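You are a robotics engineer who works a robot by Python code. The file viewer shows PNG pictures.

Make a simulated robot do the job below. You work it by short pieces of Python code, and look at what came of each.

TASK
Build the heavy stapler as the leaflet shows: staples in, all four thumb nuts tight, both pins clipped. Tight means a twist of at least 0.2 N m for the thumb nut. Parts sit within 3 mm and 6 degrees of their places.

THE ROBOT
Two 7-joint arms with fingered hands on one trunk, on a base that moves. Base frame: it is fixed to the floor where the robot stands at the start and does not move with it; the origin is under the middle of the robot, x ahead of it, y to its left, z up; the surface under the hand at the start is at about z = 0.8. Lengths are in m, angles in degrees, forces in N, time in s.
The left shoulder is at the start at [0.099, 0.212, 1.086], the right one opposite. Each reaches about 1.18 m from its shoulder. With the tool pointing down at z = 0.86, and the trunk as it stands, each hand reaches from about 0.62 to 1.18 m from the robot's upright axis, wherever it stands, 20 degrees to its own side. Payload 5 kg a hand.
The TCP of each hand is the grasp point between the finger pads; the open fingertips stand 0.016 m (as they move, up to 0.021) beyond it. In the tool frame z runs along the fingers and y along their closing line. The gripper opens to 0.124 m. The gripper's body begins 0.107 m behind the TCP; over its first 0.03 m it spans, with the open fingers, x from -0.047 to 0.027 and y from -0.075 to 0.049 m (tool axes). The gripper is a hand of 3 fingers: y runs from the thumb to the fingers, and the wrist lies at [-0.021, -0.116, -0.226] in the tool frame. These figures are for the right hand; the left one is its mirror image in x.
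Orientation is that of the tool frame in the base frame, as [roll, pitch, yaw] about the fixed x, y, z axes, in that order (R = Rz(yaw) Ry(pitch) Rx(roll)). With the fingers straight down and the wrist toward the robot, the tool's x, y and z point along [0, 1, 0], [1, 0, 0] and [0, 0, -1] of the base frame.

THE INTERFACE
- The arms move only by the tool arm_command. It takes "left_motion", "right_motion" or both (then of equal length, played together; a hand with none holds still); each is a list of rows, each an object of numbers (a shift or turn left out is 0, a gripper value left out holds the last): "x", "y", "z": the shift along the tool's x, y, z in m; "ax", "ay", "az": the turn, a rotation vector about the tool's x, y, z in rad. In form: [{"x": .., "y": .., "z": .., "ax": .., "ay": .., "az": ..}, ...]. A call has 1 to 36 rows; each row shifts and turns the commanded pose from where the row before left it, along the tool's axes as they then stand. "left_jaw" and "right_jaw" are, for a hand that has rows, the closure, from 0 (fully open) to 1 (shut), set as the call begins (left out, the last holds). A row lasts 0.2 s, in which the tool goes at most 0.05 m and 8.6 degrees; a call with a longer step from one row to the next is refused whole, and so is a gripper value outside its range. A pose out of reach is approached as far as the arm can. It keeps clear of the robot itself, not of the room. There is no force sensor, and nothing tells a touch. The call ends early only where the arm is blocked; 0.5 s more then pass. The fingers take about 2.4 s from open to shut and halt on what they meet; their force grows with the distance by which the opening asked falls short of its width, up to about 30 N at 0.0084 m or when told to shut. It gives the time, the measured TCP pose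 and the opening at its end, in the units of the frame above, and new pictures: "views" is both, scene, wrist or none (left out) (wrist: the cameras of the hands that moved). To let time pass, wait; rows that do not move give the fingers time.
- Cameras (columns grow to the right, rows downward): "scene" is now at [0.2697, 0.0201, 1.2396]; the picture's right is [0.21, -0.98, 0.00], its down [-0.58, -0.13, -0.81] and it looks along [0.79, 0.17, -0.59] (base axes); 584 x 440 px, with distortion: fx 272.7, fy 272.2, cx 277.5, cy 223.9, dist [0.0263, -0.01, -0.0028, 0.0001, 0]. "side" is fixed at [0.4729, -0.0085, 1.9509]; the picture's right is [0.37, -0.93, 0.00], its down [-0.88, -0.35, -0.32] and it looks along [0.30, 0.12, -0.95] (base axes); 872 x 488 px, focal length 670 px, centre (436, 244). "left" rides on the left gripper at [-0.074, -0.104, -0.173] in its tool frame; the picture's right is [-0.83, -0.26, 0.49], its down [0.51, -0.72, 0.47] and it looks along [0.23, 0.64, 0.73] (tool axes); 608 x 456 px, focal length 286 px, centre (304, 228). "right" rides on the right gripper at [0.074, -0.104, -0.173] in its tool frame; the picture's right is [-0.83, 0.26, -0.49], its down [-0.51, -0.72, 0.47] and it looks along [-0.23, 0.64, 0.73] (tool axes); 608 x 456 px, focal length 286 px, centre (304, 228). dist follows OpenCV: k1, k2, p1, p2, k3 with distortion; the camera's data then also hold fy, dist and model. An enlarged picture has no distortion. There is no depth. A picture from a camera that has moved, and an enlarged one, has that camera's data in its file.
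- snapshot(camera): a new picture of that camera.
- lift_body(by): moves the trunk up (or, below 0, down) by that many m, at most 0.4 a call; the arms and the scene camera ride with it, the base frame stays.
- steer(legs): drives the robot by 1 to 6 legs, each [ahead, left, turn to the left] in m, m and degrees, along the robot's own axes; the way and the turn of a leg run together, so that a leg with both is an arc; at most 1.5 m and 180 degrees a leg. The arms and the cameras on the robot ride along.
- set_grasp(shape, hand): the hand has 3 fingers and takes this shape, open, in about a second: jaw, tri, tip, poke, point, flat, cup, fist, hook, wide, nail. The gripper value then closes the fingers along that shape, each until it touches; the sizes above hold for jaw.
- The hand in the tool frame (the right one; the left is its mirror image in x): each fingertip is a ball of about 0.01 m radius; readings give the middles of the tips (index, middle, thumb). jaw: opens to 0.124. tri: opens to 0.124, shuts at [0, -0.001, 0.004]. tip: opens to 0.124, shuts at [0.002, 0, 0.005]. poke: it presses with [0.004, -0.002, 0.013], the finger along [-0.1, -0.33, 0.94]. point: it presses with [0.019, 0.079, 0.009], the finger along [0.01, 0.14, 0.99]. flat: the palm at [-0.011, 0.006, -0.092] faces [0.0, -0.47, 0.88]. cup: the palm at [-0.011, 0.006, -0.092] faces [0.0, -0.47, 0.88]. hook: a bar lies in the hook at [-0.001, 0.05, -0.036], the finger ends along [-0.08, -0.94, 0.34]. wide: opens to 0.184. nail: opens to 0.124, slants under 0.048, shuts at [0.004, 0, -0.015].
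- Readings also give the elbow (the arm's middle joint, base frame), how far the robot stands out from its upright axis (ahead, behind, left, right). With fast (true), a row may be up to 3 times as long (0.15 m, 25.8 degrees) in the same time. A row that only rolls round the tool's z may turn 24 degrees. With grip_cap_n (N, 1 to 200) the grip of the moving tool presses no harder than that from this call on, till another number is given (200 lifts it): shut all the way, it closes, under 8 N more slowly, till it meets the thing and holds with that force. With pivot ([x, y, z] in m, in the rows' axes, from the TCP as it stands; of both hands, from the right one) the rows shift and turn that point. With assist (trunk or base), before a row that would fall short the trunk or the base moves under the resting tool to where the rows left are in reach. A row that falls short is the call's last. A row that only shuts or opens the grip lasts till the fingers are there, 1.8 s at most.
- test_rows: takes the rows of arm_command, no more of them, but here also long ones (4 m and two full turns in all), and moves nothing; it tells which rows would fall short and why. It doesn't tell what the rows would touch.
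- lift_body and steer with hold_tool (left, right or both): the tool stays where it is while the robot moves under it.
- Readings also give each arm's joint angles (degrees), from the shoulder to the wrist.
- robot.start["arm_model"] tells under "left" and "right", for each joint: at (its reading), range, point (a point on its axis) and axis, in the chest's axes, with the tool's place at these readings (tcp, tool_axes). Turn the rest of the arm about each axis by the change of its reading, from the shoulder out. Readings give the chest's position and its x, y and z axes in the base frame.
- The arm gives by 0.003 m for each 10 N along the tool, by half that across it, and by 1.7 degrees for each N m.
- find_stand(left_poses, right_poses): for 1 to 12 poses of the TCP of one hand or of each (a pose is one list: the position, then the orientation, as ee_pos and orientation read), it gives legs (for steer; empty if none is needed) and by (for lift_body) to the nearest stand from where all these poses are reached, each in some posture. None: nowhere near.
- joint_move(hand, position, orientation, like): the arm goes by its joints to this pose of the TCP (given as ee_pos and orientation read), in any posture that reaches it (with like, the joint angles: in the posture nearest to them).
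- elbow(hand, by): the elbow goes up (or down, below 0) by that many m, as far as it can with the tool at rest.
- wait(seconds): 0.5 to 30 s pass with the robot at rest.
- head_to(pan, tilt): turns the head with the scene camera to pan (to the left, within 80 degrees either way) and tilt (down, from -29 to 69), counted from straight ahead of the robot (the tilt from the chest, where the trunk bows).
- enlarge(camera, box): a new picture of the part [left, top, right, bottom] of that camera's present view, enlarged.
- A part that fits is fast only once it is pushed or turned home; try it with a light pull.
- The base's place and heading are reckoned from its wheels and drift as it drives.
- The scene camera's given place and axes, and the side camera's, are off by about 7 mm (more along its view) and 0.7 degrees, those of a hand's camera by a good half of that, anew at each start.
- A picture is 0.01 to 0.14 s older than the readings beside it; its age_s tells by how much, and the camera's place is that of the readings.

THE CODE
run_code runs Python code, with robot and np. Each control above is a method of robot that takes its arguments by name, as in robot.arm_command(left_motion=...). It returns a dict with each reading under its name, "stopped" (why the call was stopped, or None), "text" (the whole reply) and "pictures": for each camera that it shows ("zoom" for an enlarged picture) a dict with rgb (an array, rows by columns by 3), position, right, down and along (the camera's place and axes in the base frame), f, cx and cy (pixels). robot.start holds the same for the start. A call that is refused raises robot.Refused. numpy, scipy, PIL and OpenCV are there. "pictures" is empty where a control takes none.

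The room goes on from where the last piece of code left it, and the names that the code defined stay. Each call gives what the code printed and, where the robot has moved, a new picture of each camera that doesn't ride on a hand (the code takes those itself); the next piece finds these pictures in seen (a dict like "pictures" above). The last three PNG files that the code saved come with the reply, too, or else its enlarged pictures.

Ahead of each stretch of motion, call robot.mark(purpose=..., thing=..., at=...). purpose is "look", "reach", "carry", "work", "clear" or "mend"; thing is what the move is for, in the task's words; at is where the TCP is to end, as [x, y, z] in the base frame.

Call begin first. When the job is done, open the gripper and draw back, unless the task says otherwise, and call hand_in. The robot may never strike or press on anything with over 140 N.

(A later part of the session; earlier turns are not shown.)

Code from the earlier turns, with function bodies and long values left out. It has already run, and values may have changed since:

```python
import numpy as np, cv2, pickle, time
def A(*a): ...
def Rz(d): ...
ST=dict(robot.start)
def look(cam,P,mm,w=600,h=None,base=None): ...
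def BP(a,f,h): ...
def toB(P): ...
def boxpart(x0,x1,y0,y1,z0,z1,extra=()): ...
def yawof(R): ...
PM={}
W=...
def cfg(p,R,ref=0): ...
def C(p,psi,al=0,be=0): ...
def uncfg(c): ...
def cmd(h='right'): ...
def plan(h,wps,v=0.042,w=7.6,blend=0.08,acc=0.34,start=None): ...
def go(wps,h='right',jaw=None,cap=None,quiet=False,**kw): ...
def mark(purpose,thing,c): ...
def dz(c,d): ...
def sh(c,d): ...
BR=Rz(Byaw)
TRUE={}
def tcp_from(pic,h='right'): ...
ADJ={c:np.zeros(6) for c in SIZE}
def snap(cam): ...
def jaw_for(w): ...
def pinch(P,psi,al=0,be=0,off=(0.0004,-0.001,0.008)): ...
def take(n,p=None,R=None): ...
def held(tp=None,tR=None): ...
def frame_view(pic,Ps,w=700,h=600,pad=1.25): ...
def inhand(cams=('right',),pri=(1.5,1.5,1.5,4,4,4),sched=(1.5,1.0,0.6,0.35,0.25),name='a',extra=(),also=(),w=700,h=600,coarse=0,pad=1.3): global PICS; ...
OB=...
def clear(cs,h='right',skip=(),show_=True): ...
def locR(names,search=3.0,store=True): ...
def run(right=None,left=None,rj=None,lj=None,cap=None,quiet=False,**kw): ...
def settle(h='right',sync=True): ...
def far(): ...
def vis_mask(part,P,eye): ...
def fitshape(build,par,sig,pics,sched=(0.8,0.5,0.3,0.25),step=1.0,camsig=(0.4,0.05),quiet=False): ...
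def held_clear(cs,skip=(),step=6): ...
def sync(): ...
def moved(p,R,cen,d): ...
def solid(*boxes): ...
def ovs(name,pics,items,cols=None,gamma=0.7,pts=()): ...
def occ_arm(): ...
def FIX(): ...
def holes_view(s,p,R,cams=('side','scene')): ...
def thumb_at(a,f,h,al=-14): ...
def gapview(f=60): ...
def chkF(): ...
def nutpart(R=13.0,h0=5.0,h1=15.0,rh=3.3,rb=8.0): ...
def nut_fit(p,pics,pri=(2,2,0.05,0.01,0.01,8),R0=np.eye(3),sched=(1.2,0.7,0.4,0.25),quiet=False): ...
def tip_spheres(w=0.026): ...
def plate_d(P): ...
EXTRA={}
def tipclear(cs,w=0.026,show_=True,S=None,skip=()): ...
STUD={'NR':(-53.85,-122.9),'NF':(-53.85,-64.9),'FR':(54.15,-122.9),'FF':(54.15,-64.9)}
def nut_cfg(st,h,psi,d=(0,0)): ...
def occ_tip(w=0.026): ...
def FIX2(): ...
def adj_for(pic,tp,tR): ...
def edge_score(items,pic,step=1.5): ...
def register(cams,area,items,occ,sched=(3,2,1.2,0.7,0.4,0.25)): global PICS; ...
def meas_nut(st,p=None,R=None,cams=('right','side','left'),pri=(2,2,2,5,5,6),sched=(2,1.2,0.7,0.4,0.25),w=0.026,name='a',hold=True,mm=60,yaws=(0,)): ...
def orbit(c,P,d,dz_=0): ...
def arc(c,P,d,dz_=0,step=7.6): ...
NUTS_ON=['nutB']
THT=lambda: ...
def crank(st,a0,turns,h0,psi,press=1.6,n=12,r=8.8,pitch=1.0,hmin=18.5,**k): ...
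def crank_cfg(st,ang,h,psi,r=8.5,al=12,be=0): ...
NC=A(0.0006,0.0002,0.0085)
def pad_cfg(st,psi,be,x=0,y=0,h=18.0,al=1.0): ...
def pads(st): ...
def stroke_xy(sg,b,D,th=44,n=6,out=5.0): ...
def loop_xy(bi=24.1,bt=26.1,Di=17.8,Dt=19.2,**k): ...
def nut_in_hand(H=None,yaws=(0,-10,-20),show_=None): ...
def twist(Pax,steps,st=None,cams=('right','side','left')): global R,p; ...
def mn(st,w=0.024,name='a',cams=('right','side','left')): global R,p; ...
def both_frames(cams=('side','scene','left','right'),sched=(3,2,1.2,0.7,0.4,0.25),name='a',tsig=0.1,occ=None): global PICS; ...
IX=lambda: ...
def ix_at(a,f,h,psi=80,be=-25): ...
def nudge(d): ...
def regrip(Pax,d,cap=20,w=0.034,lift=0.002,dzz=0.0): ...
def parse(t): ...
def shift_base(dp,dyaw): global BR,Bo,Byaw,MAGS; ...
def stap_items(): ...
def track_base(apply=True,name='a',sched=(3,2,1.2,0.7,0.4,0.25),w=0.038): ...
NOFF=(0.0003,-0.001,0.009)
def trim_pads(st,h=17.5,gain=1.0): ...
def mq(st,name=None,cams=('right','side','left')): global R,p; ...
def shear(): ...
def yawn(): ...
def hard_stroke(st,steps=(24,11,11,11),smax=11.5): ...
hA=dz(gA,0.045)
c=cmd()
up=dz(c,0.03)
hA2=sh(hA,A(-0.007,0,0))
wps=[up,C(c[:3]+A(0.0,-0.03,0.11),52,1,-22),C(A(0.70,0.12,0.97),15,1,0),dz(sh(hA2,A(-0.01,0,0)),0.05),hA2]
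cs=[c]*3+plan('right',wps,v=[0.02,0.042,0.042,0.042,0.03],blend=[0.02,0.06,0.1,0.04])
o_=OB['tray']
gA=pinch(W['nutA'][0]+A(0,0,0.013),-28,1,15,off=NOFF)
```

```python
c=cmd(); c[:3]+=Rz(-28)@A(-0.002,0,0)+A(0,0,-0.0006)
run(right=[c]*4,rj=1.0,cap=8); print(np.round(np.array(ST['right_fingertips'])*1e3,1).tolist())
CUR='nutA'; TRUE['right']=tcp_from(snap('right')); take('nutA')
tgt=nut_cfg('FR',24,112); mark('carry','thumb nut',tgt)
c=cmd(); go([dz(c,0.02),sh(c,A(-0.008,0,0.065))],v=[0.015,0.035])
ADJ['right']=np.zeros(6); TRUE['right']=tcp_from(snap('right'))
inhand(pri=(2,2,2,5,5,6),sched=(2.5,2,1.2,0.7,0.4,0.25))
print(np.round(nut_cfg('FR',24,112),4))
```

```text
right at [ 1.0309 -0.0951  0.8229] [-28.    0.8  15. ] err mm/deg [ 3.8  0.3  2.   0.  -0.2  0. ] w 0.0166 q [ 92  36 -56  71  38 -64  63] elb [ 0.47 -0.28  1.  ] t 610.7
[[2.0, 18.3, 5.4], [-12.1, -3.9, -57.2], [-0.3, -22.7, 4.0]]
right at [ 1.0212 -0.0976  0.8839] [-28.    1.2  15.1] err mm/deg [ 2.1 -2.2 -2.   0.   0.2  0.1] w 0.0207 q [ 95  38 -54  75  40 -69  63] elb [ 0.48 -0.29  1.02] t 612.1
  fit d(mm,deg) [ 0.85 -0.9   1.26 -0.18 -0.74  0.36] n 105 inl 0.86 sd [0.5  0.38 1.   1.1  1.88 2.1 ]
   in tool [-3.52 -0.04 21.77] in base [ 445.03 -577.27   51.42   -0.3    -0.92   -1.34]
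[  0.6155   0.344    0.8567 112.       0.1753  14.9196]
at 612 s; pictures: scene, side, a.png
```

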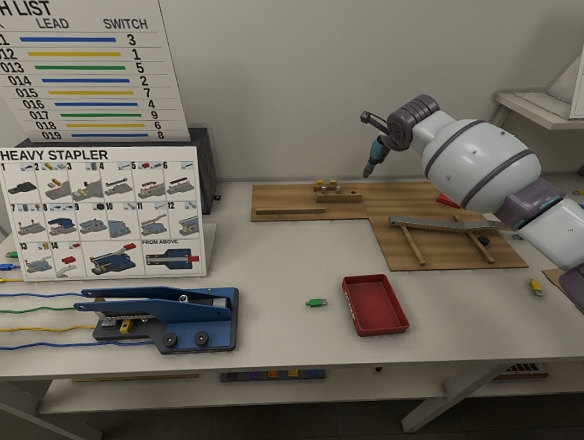

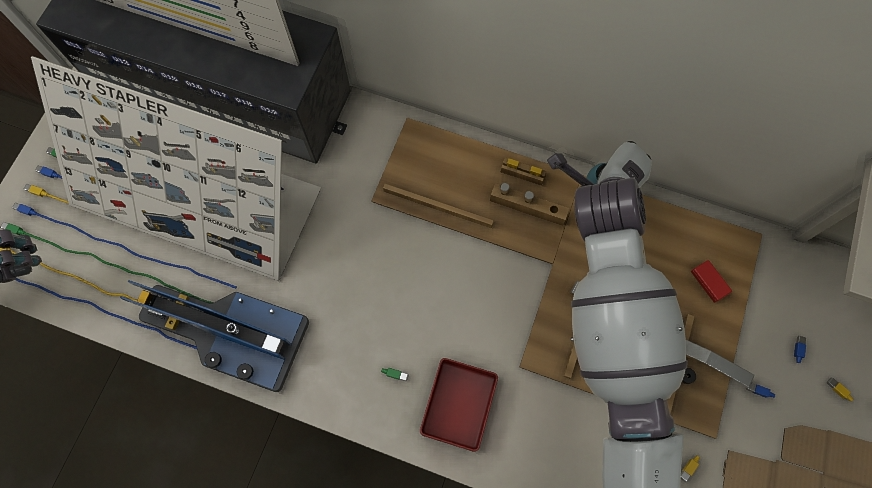

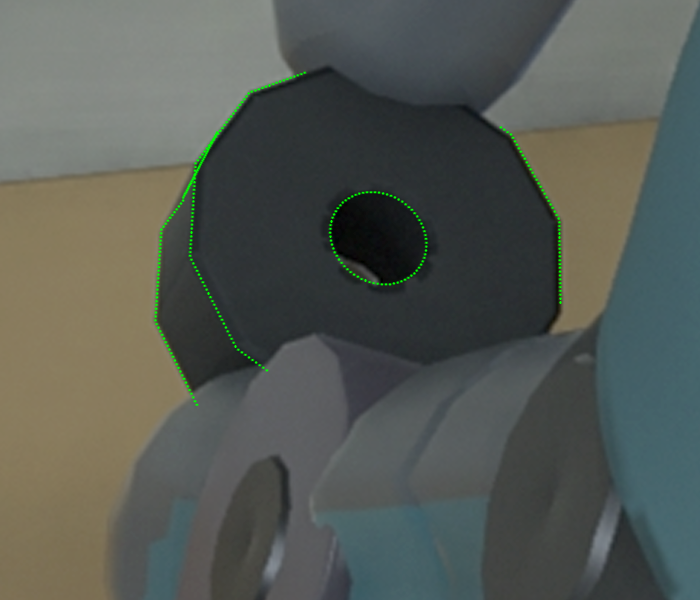

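```python
far(); tgt=nut_cfg('FR',24,110)
cs=plan('right',[C(A(0.93,-0.07,0.935),-10,1,15),C(A(0.66,0.22,0.92),95,0.5,15),dz(tgt,0.03),tgt],v=[0.042,0.042,0.03,0.02],blend=[0.08,0.08,0.03])
print(len(cs)); clear(cs); tipclear(cs); held_clear(cs)
```

```text
25
   clear {'leaflet': (0.064, 'hand4', 24), 'wall': (0.027, 'hand6', 0), 'tray': (0.065, 'elbow', 24), 'magazine': (0.026, 'hand6', 24), 'frameFseat': (0.017, 'hand6', 24), 'frameNseat': (0.044, 'hand6', 24)} q [ 93  17 -66  94  97 -85 -34] ikerr 0.0
   tipclear {'plates': (14.3, 'ix pip', 24), 'leaflet': (62.9, 'mi dip', 24), 'flange': (23.9, 'th tip', 24), 'pinholder': (42.8, 'th tip', 0), 'pins': (71.8, 'th tip', 1), 'clips': (80.4, 'th tip', 0), 'wall': (27.8, 'ix pip', 0), 'lever': (89.7, 'th tip', 3)}
   held clear {'leaflet': (0.061, 24), 'wall': (0.065, 0), 'table': (0.045, 24), 'magazine': (0.03, 24), 'frameFseat': (0.025, 24), 'lever': (0.096, 3), 'frameNseat': (0.052, 23)}
at 612 s; pictures: none, as the robot has not moved
```

```python
run(right=cs)
CAMS=('right','side','scene')
p,R=meas_nut('FR',cams=CAMS)
```

```text
right at [0.6188 0.3486 0.8547] [109.7  -0.2  15.2] err mm/deg [ 3.2  4.7 -2.  -0.3 -0.4  0.3] w 0.0193 q [ 92  16 -65  93  97 -86 -34] elb [ 0.53 -0.12  0.97] t 617.4
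   reg  right 664/1541 side 643/1920 scene 566/1855
   nut-stud [ 5.29  3.01 23.08] tilt [0.7 4.5] yaw 14.7 centre in tool [-0.4 -0.7 11.5] score 474
   true right [0.6209 0.3488 0.855 ] [109.72  -0.19  15.3 ] true-cmd [ 5.39  4.85 -1.73 -0.28 -0.37  0.38]
at 617 s; pictures: scene, side, a.png
```

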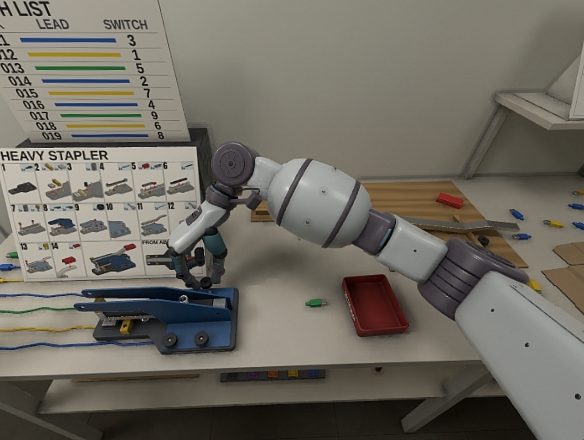

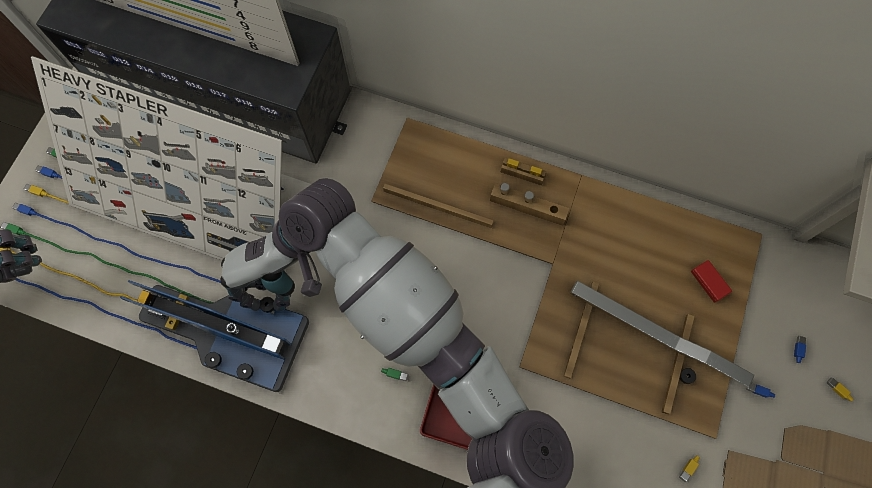

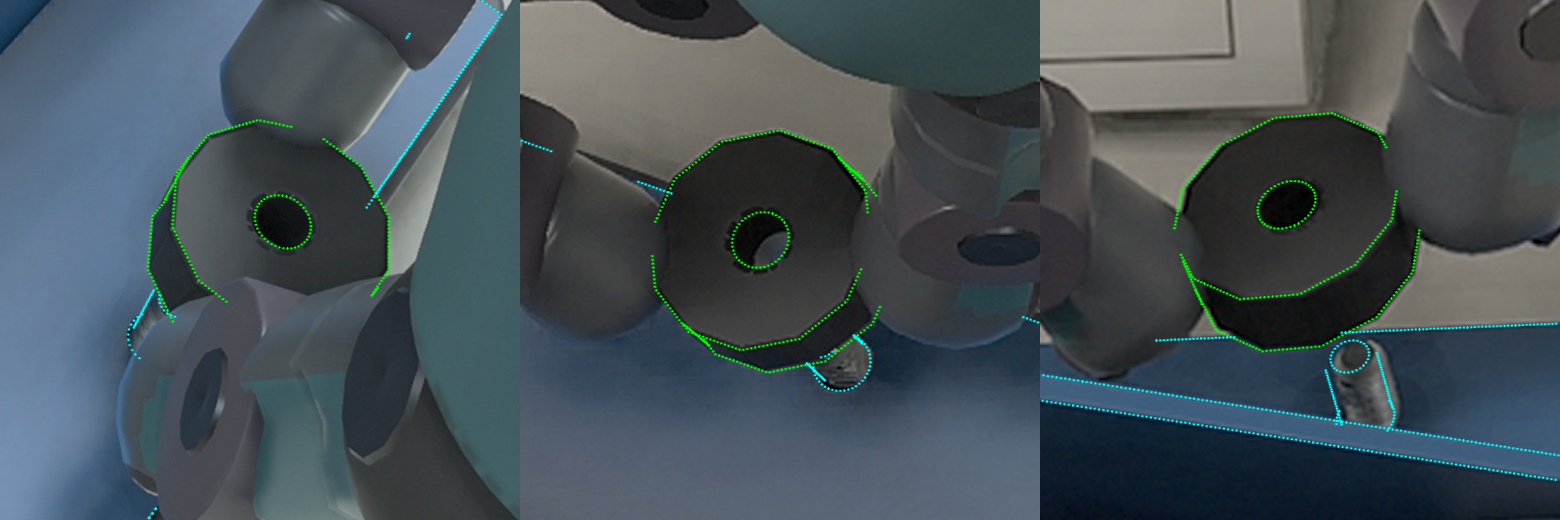

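```python
p,R=meas_nut('FR',p=p,R=R,cams=('right','side'),name=None)
sync(); t=nut_cfg('FR',17.5,110); print(np.round(t,4)); run(right=plan('right',[t],v=0.005)+[t])
p,R=meas_nut('FR',cams=('right','side'))
```

```text
reg  right 667/1540 side 636/1920
   nut-stud [ 4.79  3.89 22.05] tilt [3.2 3.5] yaw 15.0 centre in tool [-0.8 -0.  12.4] score 358
   true right [0.6209 0.3488 0.855 ] [109.72  -0.19  15.31] true-cmd [ 5.39  4.85 -1.72 -0.28 -0.36  0.39]
[  0.6151   0.3433   0.8506 110.       2.1633  11.1842]
right at [0.6119 0.3429 0.8498] [110.1   2.1  10.9] err mm/deg [-3.2 -0.4 -0.8  0.1 -0.  -0.3] w 0.0193 q [ 90  18 -64  97  95 -82 -36] elb [ 0.52 -0.14  0.96] t 618.3
   reg  right 806/1659 side 643/1906
   nut-stud [-2.01 -0.04 17.86] tilt [ 2.4 -0. ] yaw 15.9 centre in tool [-0.8 -0.3 12. ] score 348
   true right [0.6133 0.3434 0.8506] [110.25   2.34  10.97] true-cmd [-1.78  0.09 -0.02  0.25  0.18 -0.22]
at 618 s; pictures: scene, side, a.png
```

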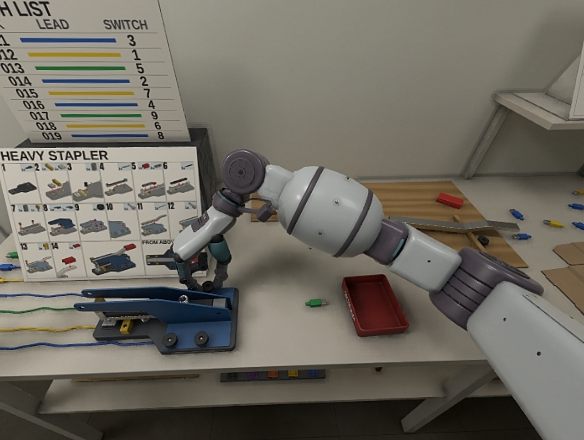

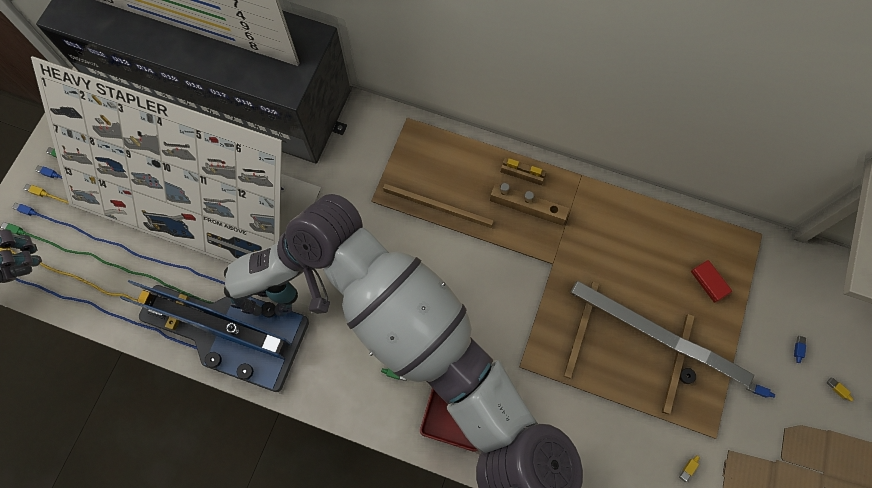

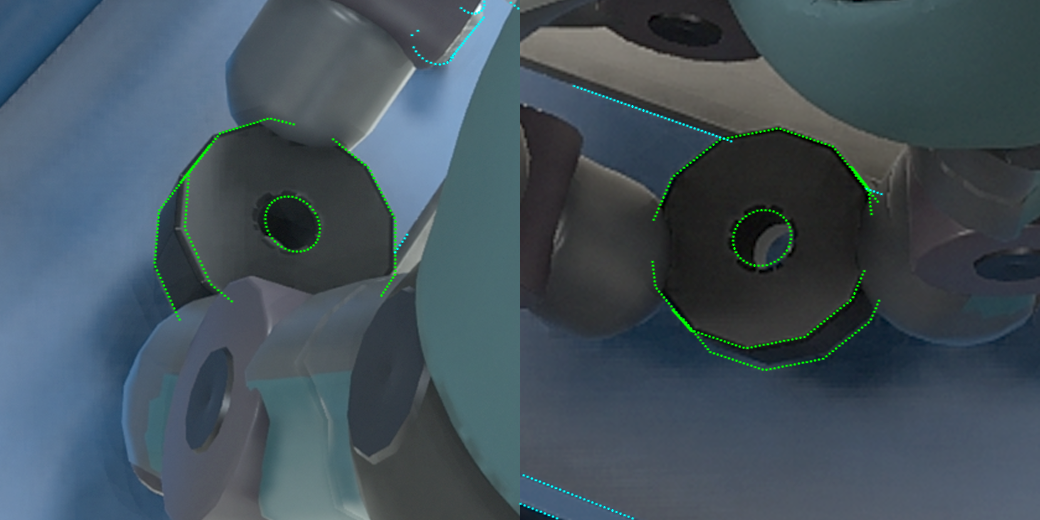

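```python
src='''
def nut_joint(st,p,R,cams=('right','side','scene'),w=0.026,name='a',hold=True,mm=50,sched=(2,1.2,0.7,0.4,0.25,0.2),yaws=(0,),reg=True,tsig=4,cs={'right':(0.4,0.05),'side':(0.05,0.005),'scene':(1.0,0.05),'left':(0.3,0.03)}):
    s=np.sign(STUD[st][0]); area=[BP(s*a,f,h) for a in(0,70) for f in(-180,-30) for h in(0,75)]
    items=FIX2()+[(PM['nut12'],*W[k]) for k in NUTS_ON if k!=CUR]
    if reg: register(cams,area,items,lambda:occ_tip(w))
    Pn=p+R@A(0,0,0.01); NP=[]; cn=[]
    for c in cams:
        q=look(c,Pn,70,700); eye=q.pose()[0]
        if all(vis_mask(pt,((Pn-p2)@R2*1e3)[None],(eye-p2)@R2*1e3)[0] for pt,p2,R2 in FIX2()[:2]): NP.append(q); cn.append(c)
    best=None; a0=[q.adj.copy() for q in NP]
    for y in yaws:
        for q,a in zip(NP,a0): q.adj=a.copy()
        bd=lambda d:[(PM['nut12'],*moved(p,R@Rz(y),(0,0,10),d))]+FIX2()[:6]
        o,adjs=fitshape(bd,dict(x=0.,y=0.,z=0.,rx=0.,ry=0.,rz=0.),dict(x=2,y=2,z=2,rx=tsig,ry=tsig,rz=6),NP,sched=sched,step=0.4,camsig=[cs[c] for c in cn],quiet=True)
        for q,a in zip(NP,adjs): q.adj=a
        it=bd(o); sc=sum(edge_score(it[:1],q,0.5)[0] for q in NP)
        if best is None or sc>best[0]: best=(sc,it,adjs)
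    sc,it,adjs=best; p,R=it[0][1:]
    for q,a in zip(NP,adjs): q.adj=a
    if 'right' in cn: ADJ['right']=adjs[cn.index('right')].copy(); TRUE['right']=tcp_from(NP[cn.index('right')])
    if hold: take(CUR,p,R)
    W[CUR]=(p,R); ax=R[:,2]@BR
    print('   nut-stud',np.round(toB(p)-A(*STUD[st],0),2),'tilt',np.round(np.degrees(ax[:2]),1),'yaw %.1f'%(yawof(BR.T@R)%30),'centre in tool',np.round((p+R@A(0,0,0.01)-TRUE['right'][0])@TRUE['right'][1]*1e3,1),'score %.0f'%sc,cn)
    settle(sync=False)
    if name: ovs(name,[frame_view(q,[Pn+A(x,y,z)*mm/2e3 for x in(-.7,.7) for y in(-.7,.7) for z in(-.7,.3)],530,530,1.0) for q in NP],it)
    return p,R
'''
open('mylib17.py','a').write(src); exec(src)
p,R=nut_joint('FR',p,Rz(yawof(R)))
```

```text
reg  right 807/1658 side 641/1906 scene 581/1855
   nut-stud [-0.99 -0.26 18.04] tilt [-2.3  0.2] yaw 14.4 centre in tool [-0.7 -0.3 12.1] score 544 ['right', 'side', 'scene']
   true right [0.6136 0.3433 0.8509] [110.25   2.33  10.96] true-cmd [-1.49 -0.02  0.23  0.25  0.17 -0.23]
at 618 s; pictures: a.png
```

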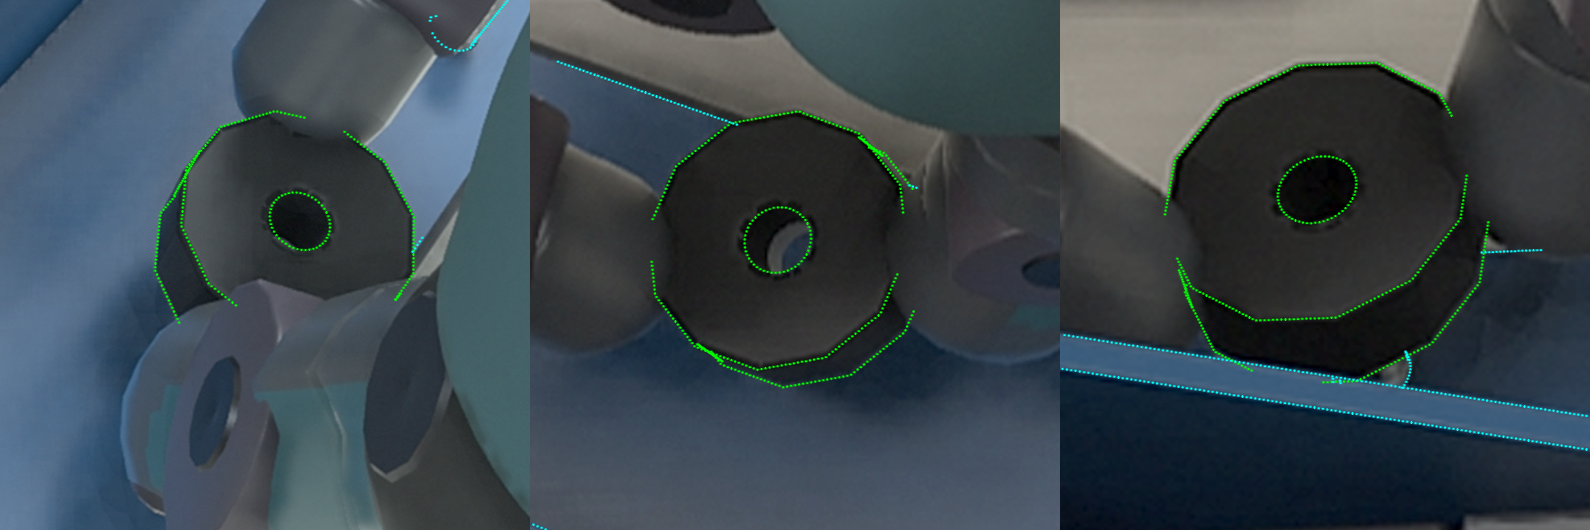

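```python
sync(); t=nut_cfg('FR',16.0,110); print(np.round(t,4)); run(right=[(cmd()+t)/2,t,t])
p,R=nut_joint('FR',*held(*uncfg(cmd())))
```

```text
[  0.6155   0.3435   0.8488 110.       3.2593  13.1224]
right at [0.6157 0.342  0.8487] [110.2   3.   13.1] err mm/deg [ 0.2 -1.6 -0.   0.2 -0.3  0. ] w 0.0193 q [ 90  18 -64  95  96 -83 -37] elb [ 0.52 -0.13  0.96] t 619.0
   reg  right 731/1593 side 638/1909 scene 575/1852
   nut-stud [ 0.8  -0.52 16.39] tilt [0.  0.4] yaw 14.3 centre in tool [-0.5 -0.6 11.6] score 518 ['right', 'side', 'scene']
   true right [0.6163 0.3435 0.8486] [110.15   3.15  13.15] true-cmd [ 0.81 -0.08 -0.13  0.15 -0.11  0.03]
at 619 s; pictures: scene, side, a.png
```

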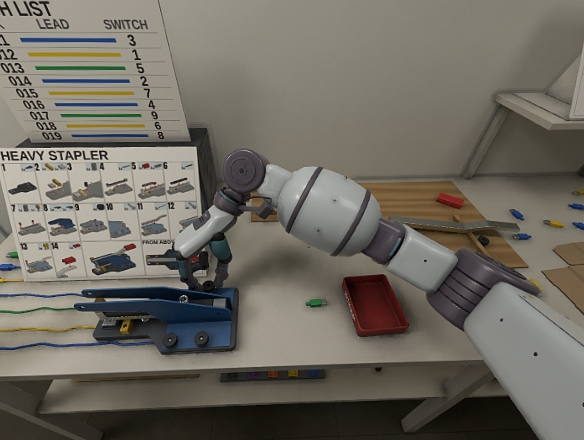

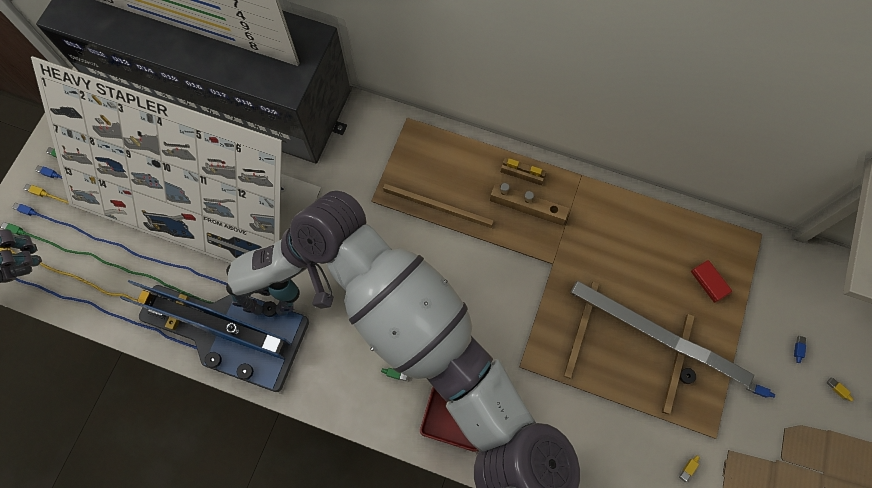

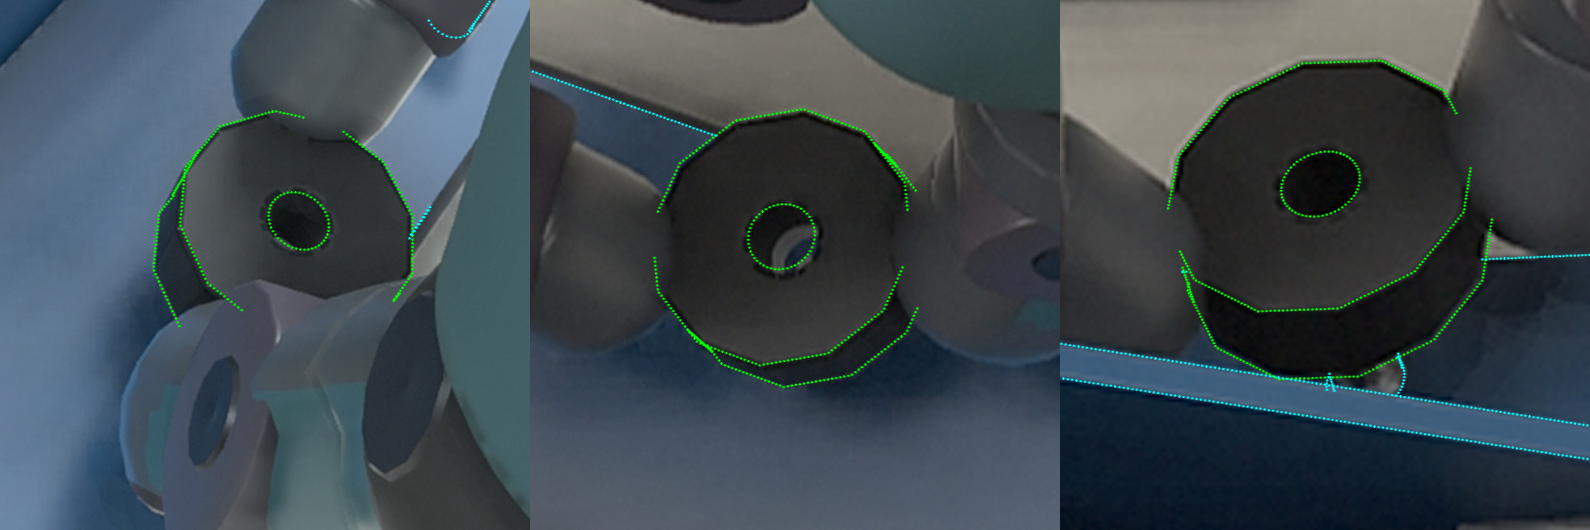

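```python
c=cmd(); c[0]-=0.0009; t=dz(c,-0.0093)
run(right=[c]+[c+(t-c)*s for s in (0.15,0.35,0.6,0.85,1,1)])
p,R=nut_joint('FR',*held(*uncfg(cmd())))
```

```text
right at [0.6138 0.3431 0.838 ] [110.2   3.   13. ] err mm/deg [-0.8 -0.5 -1.4  0.2 -0.3 -0.1] w 0.0208 q [ 90  18 -64  95  96 -83 -38] elb [ 0.52 -0.13  0.95] t 620.9
   reg  right 734/1585 side 629/1904 scene 579/1839
   nut-stud [-0.13 -0.78  7.48] tilt [1.1 1.8] yaw 14.5 centre in tool [-0.9 -0.2 11. ] score 553 ['right', 'side', 'scene']
   true right [0.6152 0.3429 0.8392] [110.14   3.1   13.08] true-cmd [ 0.6  -0.65 -0.26  0.14 -0.16 -0.04]
at 621 s; pictures: scene, side, a.png
```

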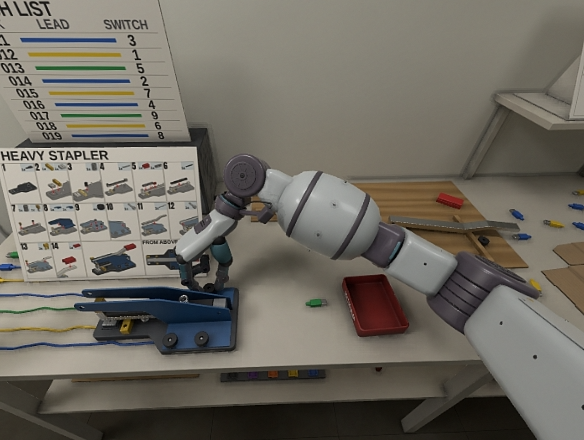

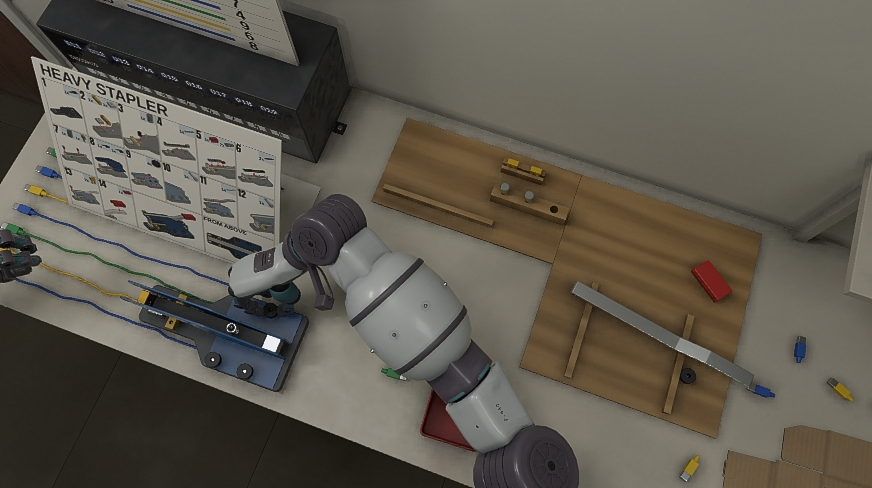

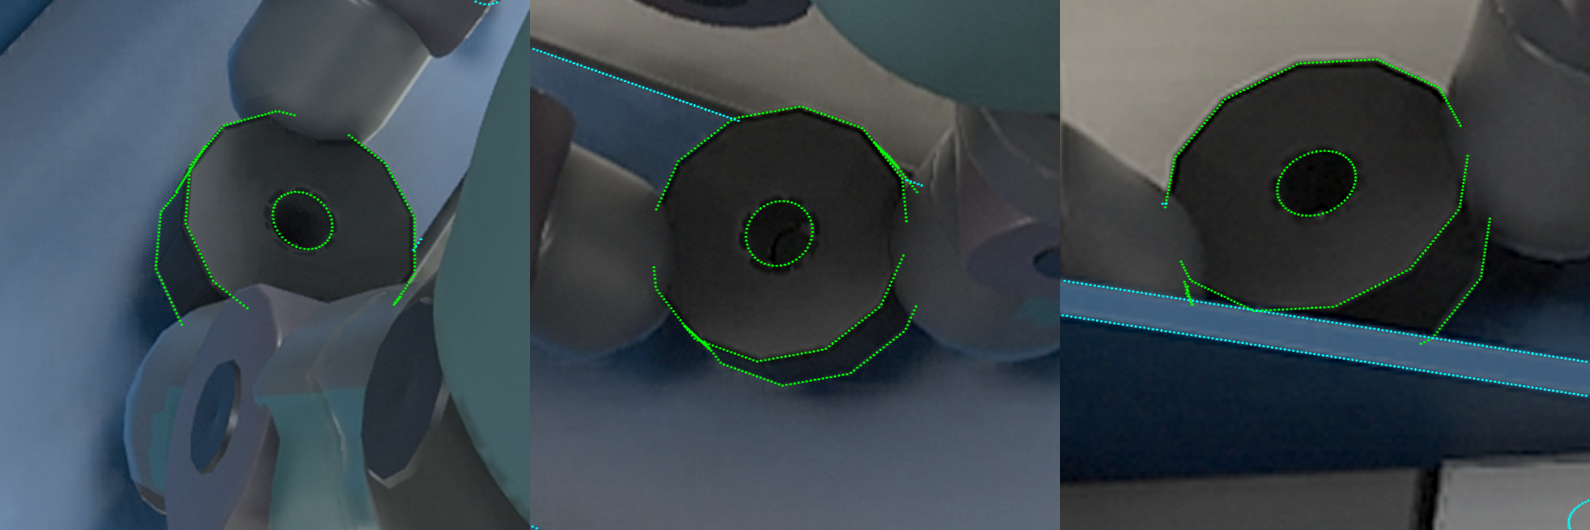

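```python
STUD['FR']=(54.1,-123.35)
Pax=BP(*STUD['FR'],5)+(cmd()[:3]-TRUE['right'][0])
mark('work','thumb nut',orbit(cmd(),Pax,-50))
cs=arc(cmd(),Pax,-50,-0.0005); tipclear(cs,0.024); clear(cs); run(right=cs)
p,R=nut_joint('FR',p,R@Rz(-50),hold=False,w=0.024,yaws=(0,10,20),tsig=1); pads('FR')
```

```text
tipclear {'plates': (9.8, 'th ip', 7), 'leaflet': (40.2, 'mi pip', 7), 'flange': (5.0, 'th tip', 7), 'pinholder': (298.5, 'wrist', 0), 'pins': (296.1, 'wrist', 0), 'clips': (346.7, 'wrist', 0), 'wall': (302.9, 'wrist', 0), 'lever': (355.4, 'wrist', 3)}
   clear {'leaflet': (0.046, 'hand6', 7), 'table': (0.052, 'elbow', 7), 'tray': (0.053, 'elbow', 0), 'magazine': (0.013, 'hand7', 7), 'frameFseat': (0.003, 'hand5', 7), 'frameNseat': (0.03, 'hand5', 7)} q [ 83  27 -64 115  62 -67  19] ikerr 0.0
right at [0.6134 0.3426 0.8382] [60.   3.4 13.2] err mm/deg [-0.6  0.4 -0.7 -0.   0.2  0.1] w 0.0186 q [ 83  28 -63 116  62 -67  19] elb [ 0.47 -0.21  0.92] t 622.9
   reg  right 563/1760 side 515/1833 scene 600/1848
   nut-stud [0.04 0.11 7.12] tilt [1.4 0.8] yaw 29.0 centre in tool [-2.   0.6 11.7] score 328 ['right', 'side', 'scene']
   true right [0.6137 0.3415 0.8397] [60.03  3.3  13.19] true-cmd [-0.34 -0.6   0.75  0.03  0.04  0.07]
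   pads mid [-1.53  0.68 20.8 ] w 0.0186 [[1.9, 17.9, 5.7], [-1.3, -21.1, 2.5]] side adj [-0.05 -0.02  0.01  0.   -0.    0.  ]
at 623 s; pictures: scene, side, a.png
```

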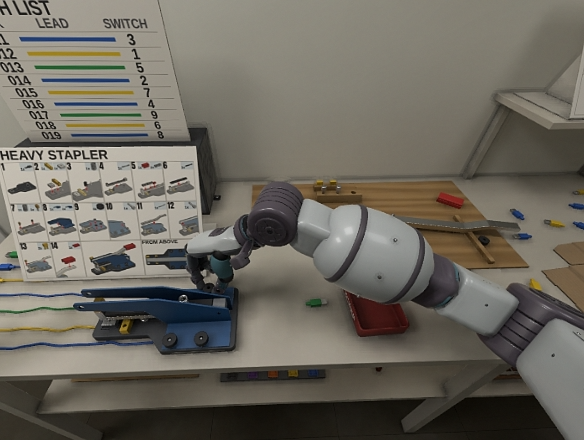

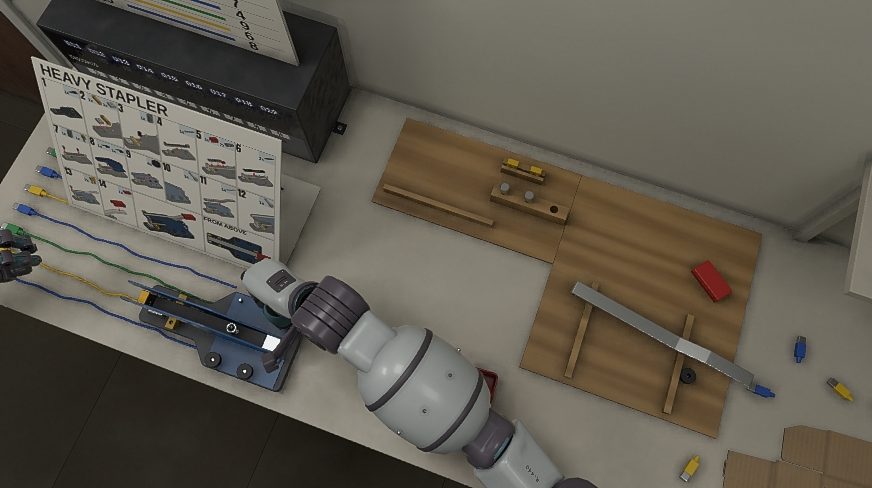

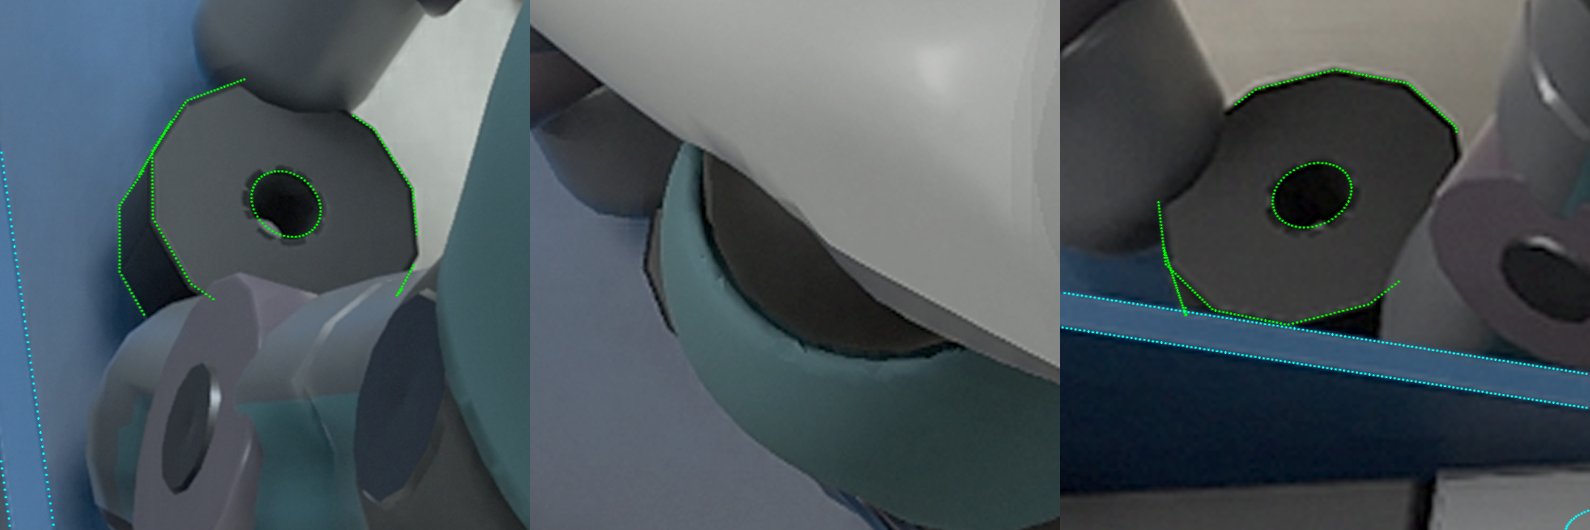

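```python
src='''
def mf(st,w=None,name='a',cams=('right','side','scene'),dh=0,quiet=False):
    """height and yaw of a nut that is on its stud"""
    import io,contextlib
    global p,R
    w=w or max(0.024,ST['right_gripper_width']); b=io.StringIO()
    s=np.sign(STUD[st][0]); area=[BP(s*a,f,h) for a in(0,70) for f in(-180,-30) for h in(0,75)]
    items=FIX2()+[(PM['nut12'],*W[k]) for k in NUTS_ON if k!=CUR]
    with contextlib.redirect_stdout(b): register(cams,area,items,lambda:occ_tip(w))
    p0=BP(*STUD[st],toB(p)[2]+dh); Pn=p0+A(0,0,0.012); NP=[]; cn=[]
    for c in cams:
        q=look(c,Pn,70,700); eye=q.pose()[0]
        if all(vis_mask(pt,((Pn-p2)@R2*1e3)[None],(eye-p2)@R2*1e3)[0] for pt,p2,R2 in FIX2()[:2]): NP.append(q); cn.append(c)
    cs={'right':(0.3,0.03),'side':(0.05,0.005),'scene':(0.25,0.02),'left':(0.2,0.02)}; best=None; a0=[q.adj.copy() for q in NP]
    for y in(0,10,20):
        for q,a in zip(NP,a0): q.adj=a.copy()
        bd=lambda d:[(PM['nut12'],p0+A(d['x'],d['y'],d['z'])*1e-3,BR@Rz(y+d['r']))]+FIX2()[:6]
        o,adjs=fitshape(bd,dict(x=0.,y=0.,z=0.,r=0.),dict(x=.08,y=.08,z=2,r=6),NP,sched=(1.6,1.2,0.7,0.4,0.25,0.2),step=0.4,camsig=[cs[c] for c in cn],quiet=True)
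        for q,a in zip(NP,adjs): q.adj=a
        it=bd(o); sc=sum(edge_score(it[:1],q,0.5)[0] for q in NP)
        if best is None or sc>best[0]: best=(sc,it,adjs)
    sc,it,adjs=best; p,R=it[0][1:]; W[CUR]=(p,R)
    for q,a in zip(NP,adjs): q.adj=a
    if 'right' in cn: ADJ['right']=adjs[cn.index('right')].copy(); TRUE['right']=tcp_from(NP[cn.index('right')])
    tp,tR=TRUE['right']; ft=np.array(ST['right_fingertips'])*1e3; c=cfg(tp,tR,cmd()[3])
    print('   psi %.1f lag %.2f | nut'%(cmd()[3],c[3]-cmd()[3]),np.round(toB(p)-A(*STUD[st],0),2),'yaw %.1f'%(yawof(BR.T@R)%30),'sc %.0f | pads'%sc,np.round(toB(tp+tR@NC)-A(*STUD[st],0),1),'t-c',np.round((tp-cmd()[:3])*1e3,1),'w %.1f shear %.1f'%(ST['right_gripper_width']*1e3,ft[0,0]-ft[2,0]),'|',b.getvalue().split('\\n')[0].strip())
    if name: ovs(name,[frame_view(q,[Pn+A(x,y,z)*0.03 for x in(-.7,.7) for y in(-.7,.7) for z in(-.7,.3)],530,530,1.0) for q in NP],it)
'''
open('mylib17.py','a').write(src); exec(src)
NUTS_ON.append('nutA'); mf('FR',name=None)
BE=15
L=loop_xy(bi=24,bt=25,Di=17,Dt=18.2,th=52,n=6,out=5.8)
c=cmd(); c1=pad_cfg('FR',92,BE,0,0,h=19.5)
cs=[c]*2+plan('right',[c1],v=0.02)+[pad_cfg('FR',92,BE,x,y,h=19.5) for x,y in [(10,0),(19,0)]]+[pad_cfg('FR',92,BE,x,y,h=19.3-0.015*k) for k,(x,y) in enumerate(L*4)]
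b=tipclear(cs,0.029); clear(cs[:32])
```

```text
psi 60.0 lag 0.04 | nut [ 0.   -0.01  7.51] yaw 0.7 sc 298 | pads [-1.6  0.6 20.8] t-c [-0.4 -0.7  0.7] w 18.6 shear 3.2 | reg  right 562/1759 side 508/1833 scene 598/1849
   tipclear {'plates': (6.0, 'ix dip', 29), 'leaflet': (32.0, 'mi pip', 75), 'flange': (3.9, 'th tip', 83), 'pinholder': (288.2, 'wrist', 73), 'pins': (284.4, 'wrist', 73), 'clips': (337.5, 'wrist', 73), 'wall': (305.0, 'wrist', 19), 'lever': (344.9, 'wrist', 72)}
   clear {'leaflet': (0.034, 'hand3', 20), 'table': (0.051, 'elbow', 0), 'tray': (0.062, 'elbow', 22), 'magazine': (0.011, 'tip', 28), 'frameFseat': (0.003, 'hand5', 0), 'frameNseat': (0.03, 'hand5', 1)} q [ 89  24 -65 104  89 -74 -18] ikerr 0.0
at 623 s; pictures: 5209_zoom.png, 5211_zoom.png, 5213_zoom.png
```

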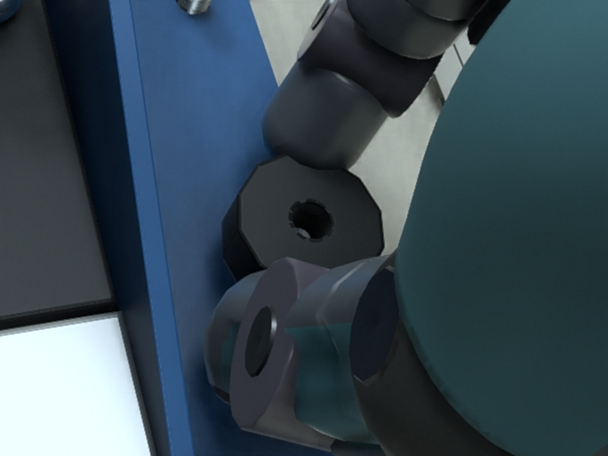

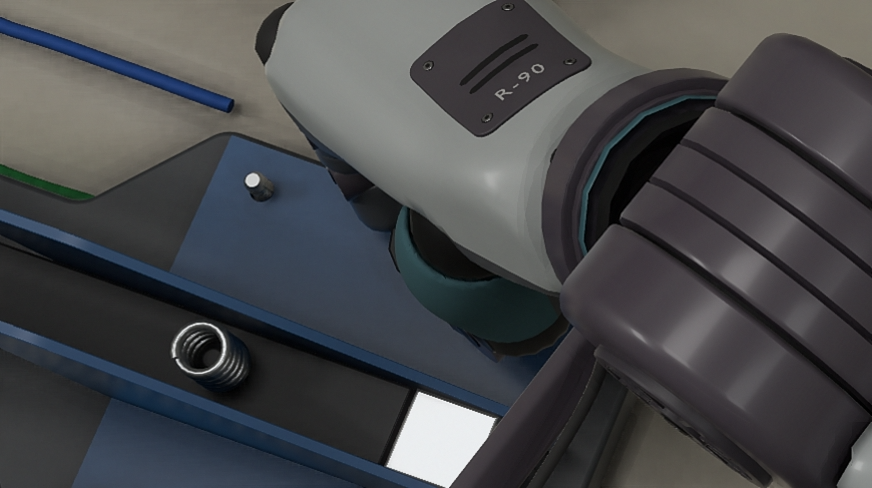

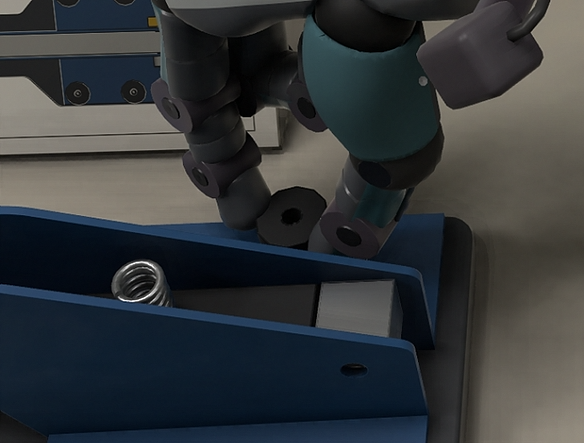

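```python
BE=19
c=cmd(); c1=pad_cfg('FR',92,BE,0,0,h=19.5)
cs=[c]*2+plan('right',[c1],v=0.02)+[pad_cfg('FR',92,BE,x,y,h=19.3) for x,y in [(10,0),(19,0)]]+[pad_cfg('FR',92,BE,x,y,h=19.0-0.012*k) for k,(x,y) in enumerate(L*4)]
b=tipclear(cs,0.029)
run(right=cs,rj=jaw_for(0.029),cap=6)
mf('FR',w=0.029,dh=-1.3)
```

```text
tipclear {'plates': (6.8, 'ix dip', 29), 'leaflet': (28.2, 'mi pip', 75), 'flange': (3.8, 'th tip', 80), 'pinholder': (274.5, 'wrist', 73), 'pins': (270.8, 'wrist', 73), 'clips': (322.9, 'wrist', 73), 'wall': (289.8, 'wrist', 19), 'lever': (338.1, 'wrist', 72)}
right at [0.5948 0.3407 0.8357] [92.1  1.1 18.8] err mm/deg [-2.1 -1.2 -1.1  0.1  0.1 -0.2] w 0.0309 q [ 88  22 -65 102  91 -76 -17] elb [ 0.5  -0.16  0.94] t 642.0
   psi 92.0 lag 0.01 | nut [ 0.03 -0.03  5.59] yaw 3.9 sc 393 | pads [-21.   -0.4  17.3] t-c [-1.1 -0.6 -0.8] w 30.9 shear -0.1 | reg  right 576/1707 side 597/1849 scene 604/1846
at 642 s; pictures: scene, side, a.png
```

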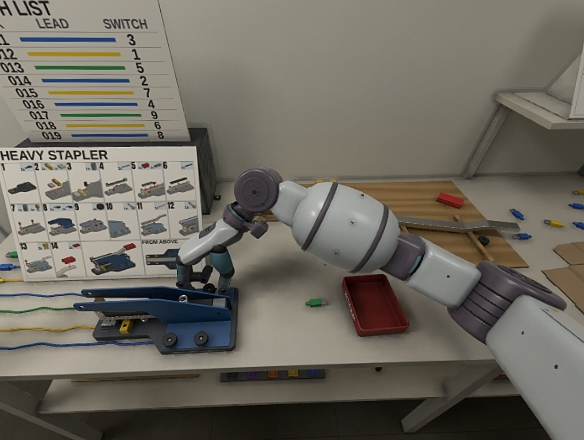

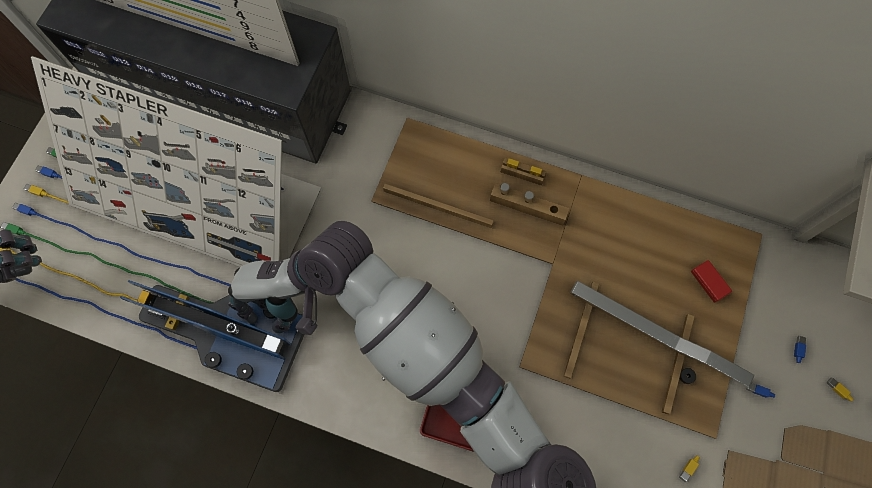

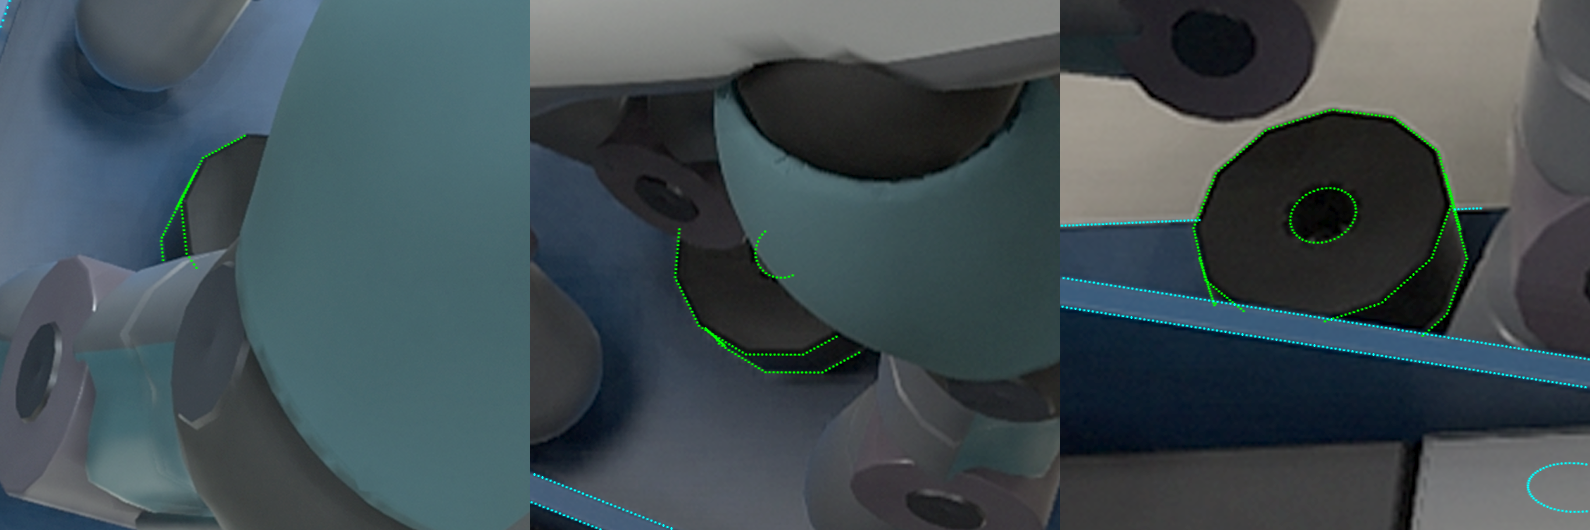

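```python
cs=[pad_cfg('FR',92,BE,x-0.5,y,h=18.8) for k,(x,y) in enumerate(L*3)]
run(right=cs)
mf('FR',w=0.029,dh=-1.3,name='b')
both_frames(cams=('side','scene','left','right'))
```

```text
right at [0.5959 0.3406 0.8364] [92.   1.1 18.8] err mm/deg [-1.5 -1.3 -1.1 -0.   0.1 -0.2] w 0.0295 q [ 88  22 -65 102  91 -76 -17] elb [ 0.5  -0.16  0.94] t 653.8
   psi 92.0 lag -0.01 | nut [ 0.03 -0.02  4.03] yaw 18.2 sc 389 | pads [-20.6  -0.8  17.9] t-c [-1.2 -1.  -0.9] w 29.5 shear 1.5 | reg  right 574/1702 side 580/1851 scene 592/1845
  n 7802 inl 0.77 {'xN': '0.17~0.05', 'yN': '0.37~0.06', 'zN': '-0.11~0.05', 'tN': '-0.06~0.03', 'rN': '0.31~0.02', 'xF': '-0.13~0.06', 'yF': '0.34~0.06', 'zF': '-0.17~0.06', 'tF': '0.04~0.04', 'rF': '-0.02~0.02'}
  cams [[-0.01, -0.01, -0.01, 0.0, -0.0, 0.0], [0.59, -0.38, -1.41, 0.0, -0.06, -0.01], [0.53, -0.68, -0.82, -0.13, -0.08, -0.05], [-2.83, 1.52, 0.14, 0.15, 0.29, -0.22]]
   hole -65 [ 0.03  0.13 -0.16]
   hole -123 [ 0.35  0.13 -0.15]
   heel [-12.1  -49.54  -0.11] [ -11.42 -174.54   -0.11] nose [-12.91  83.46  77.88]
   hole -65 [-0.11  0.33 -0.2 ]
   hole -123 [-0.13  0.33 -0.2 ]
   heel [ 12.25 -49.55  -0.17] [  12.2  -174.55   -0.17] nose [12.36 83.44 77.83]
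at 654 s; pictures: scene, side, b.png, a.png
```

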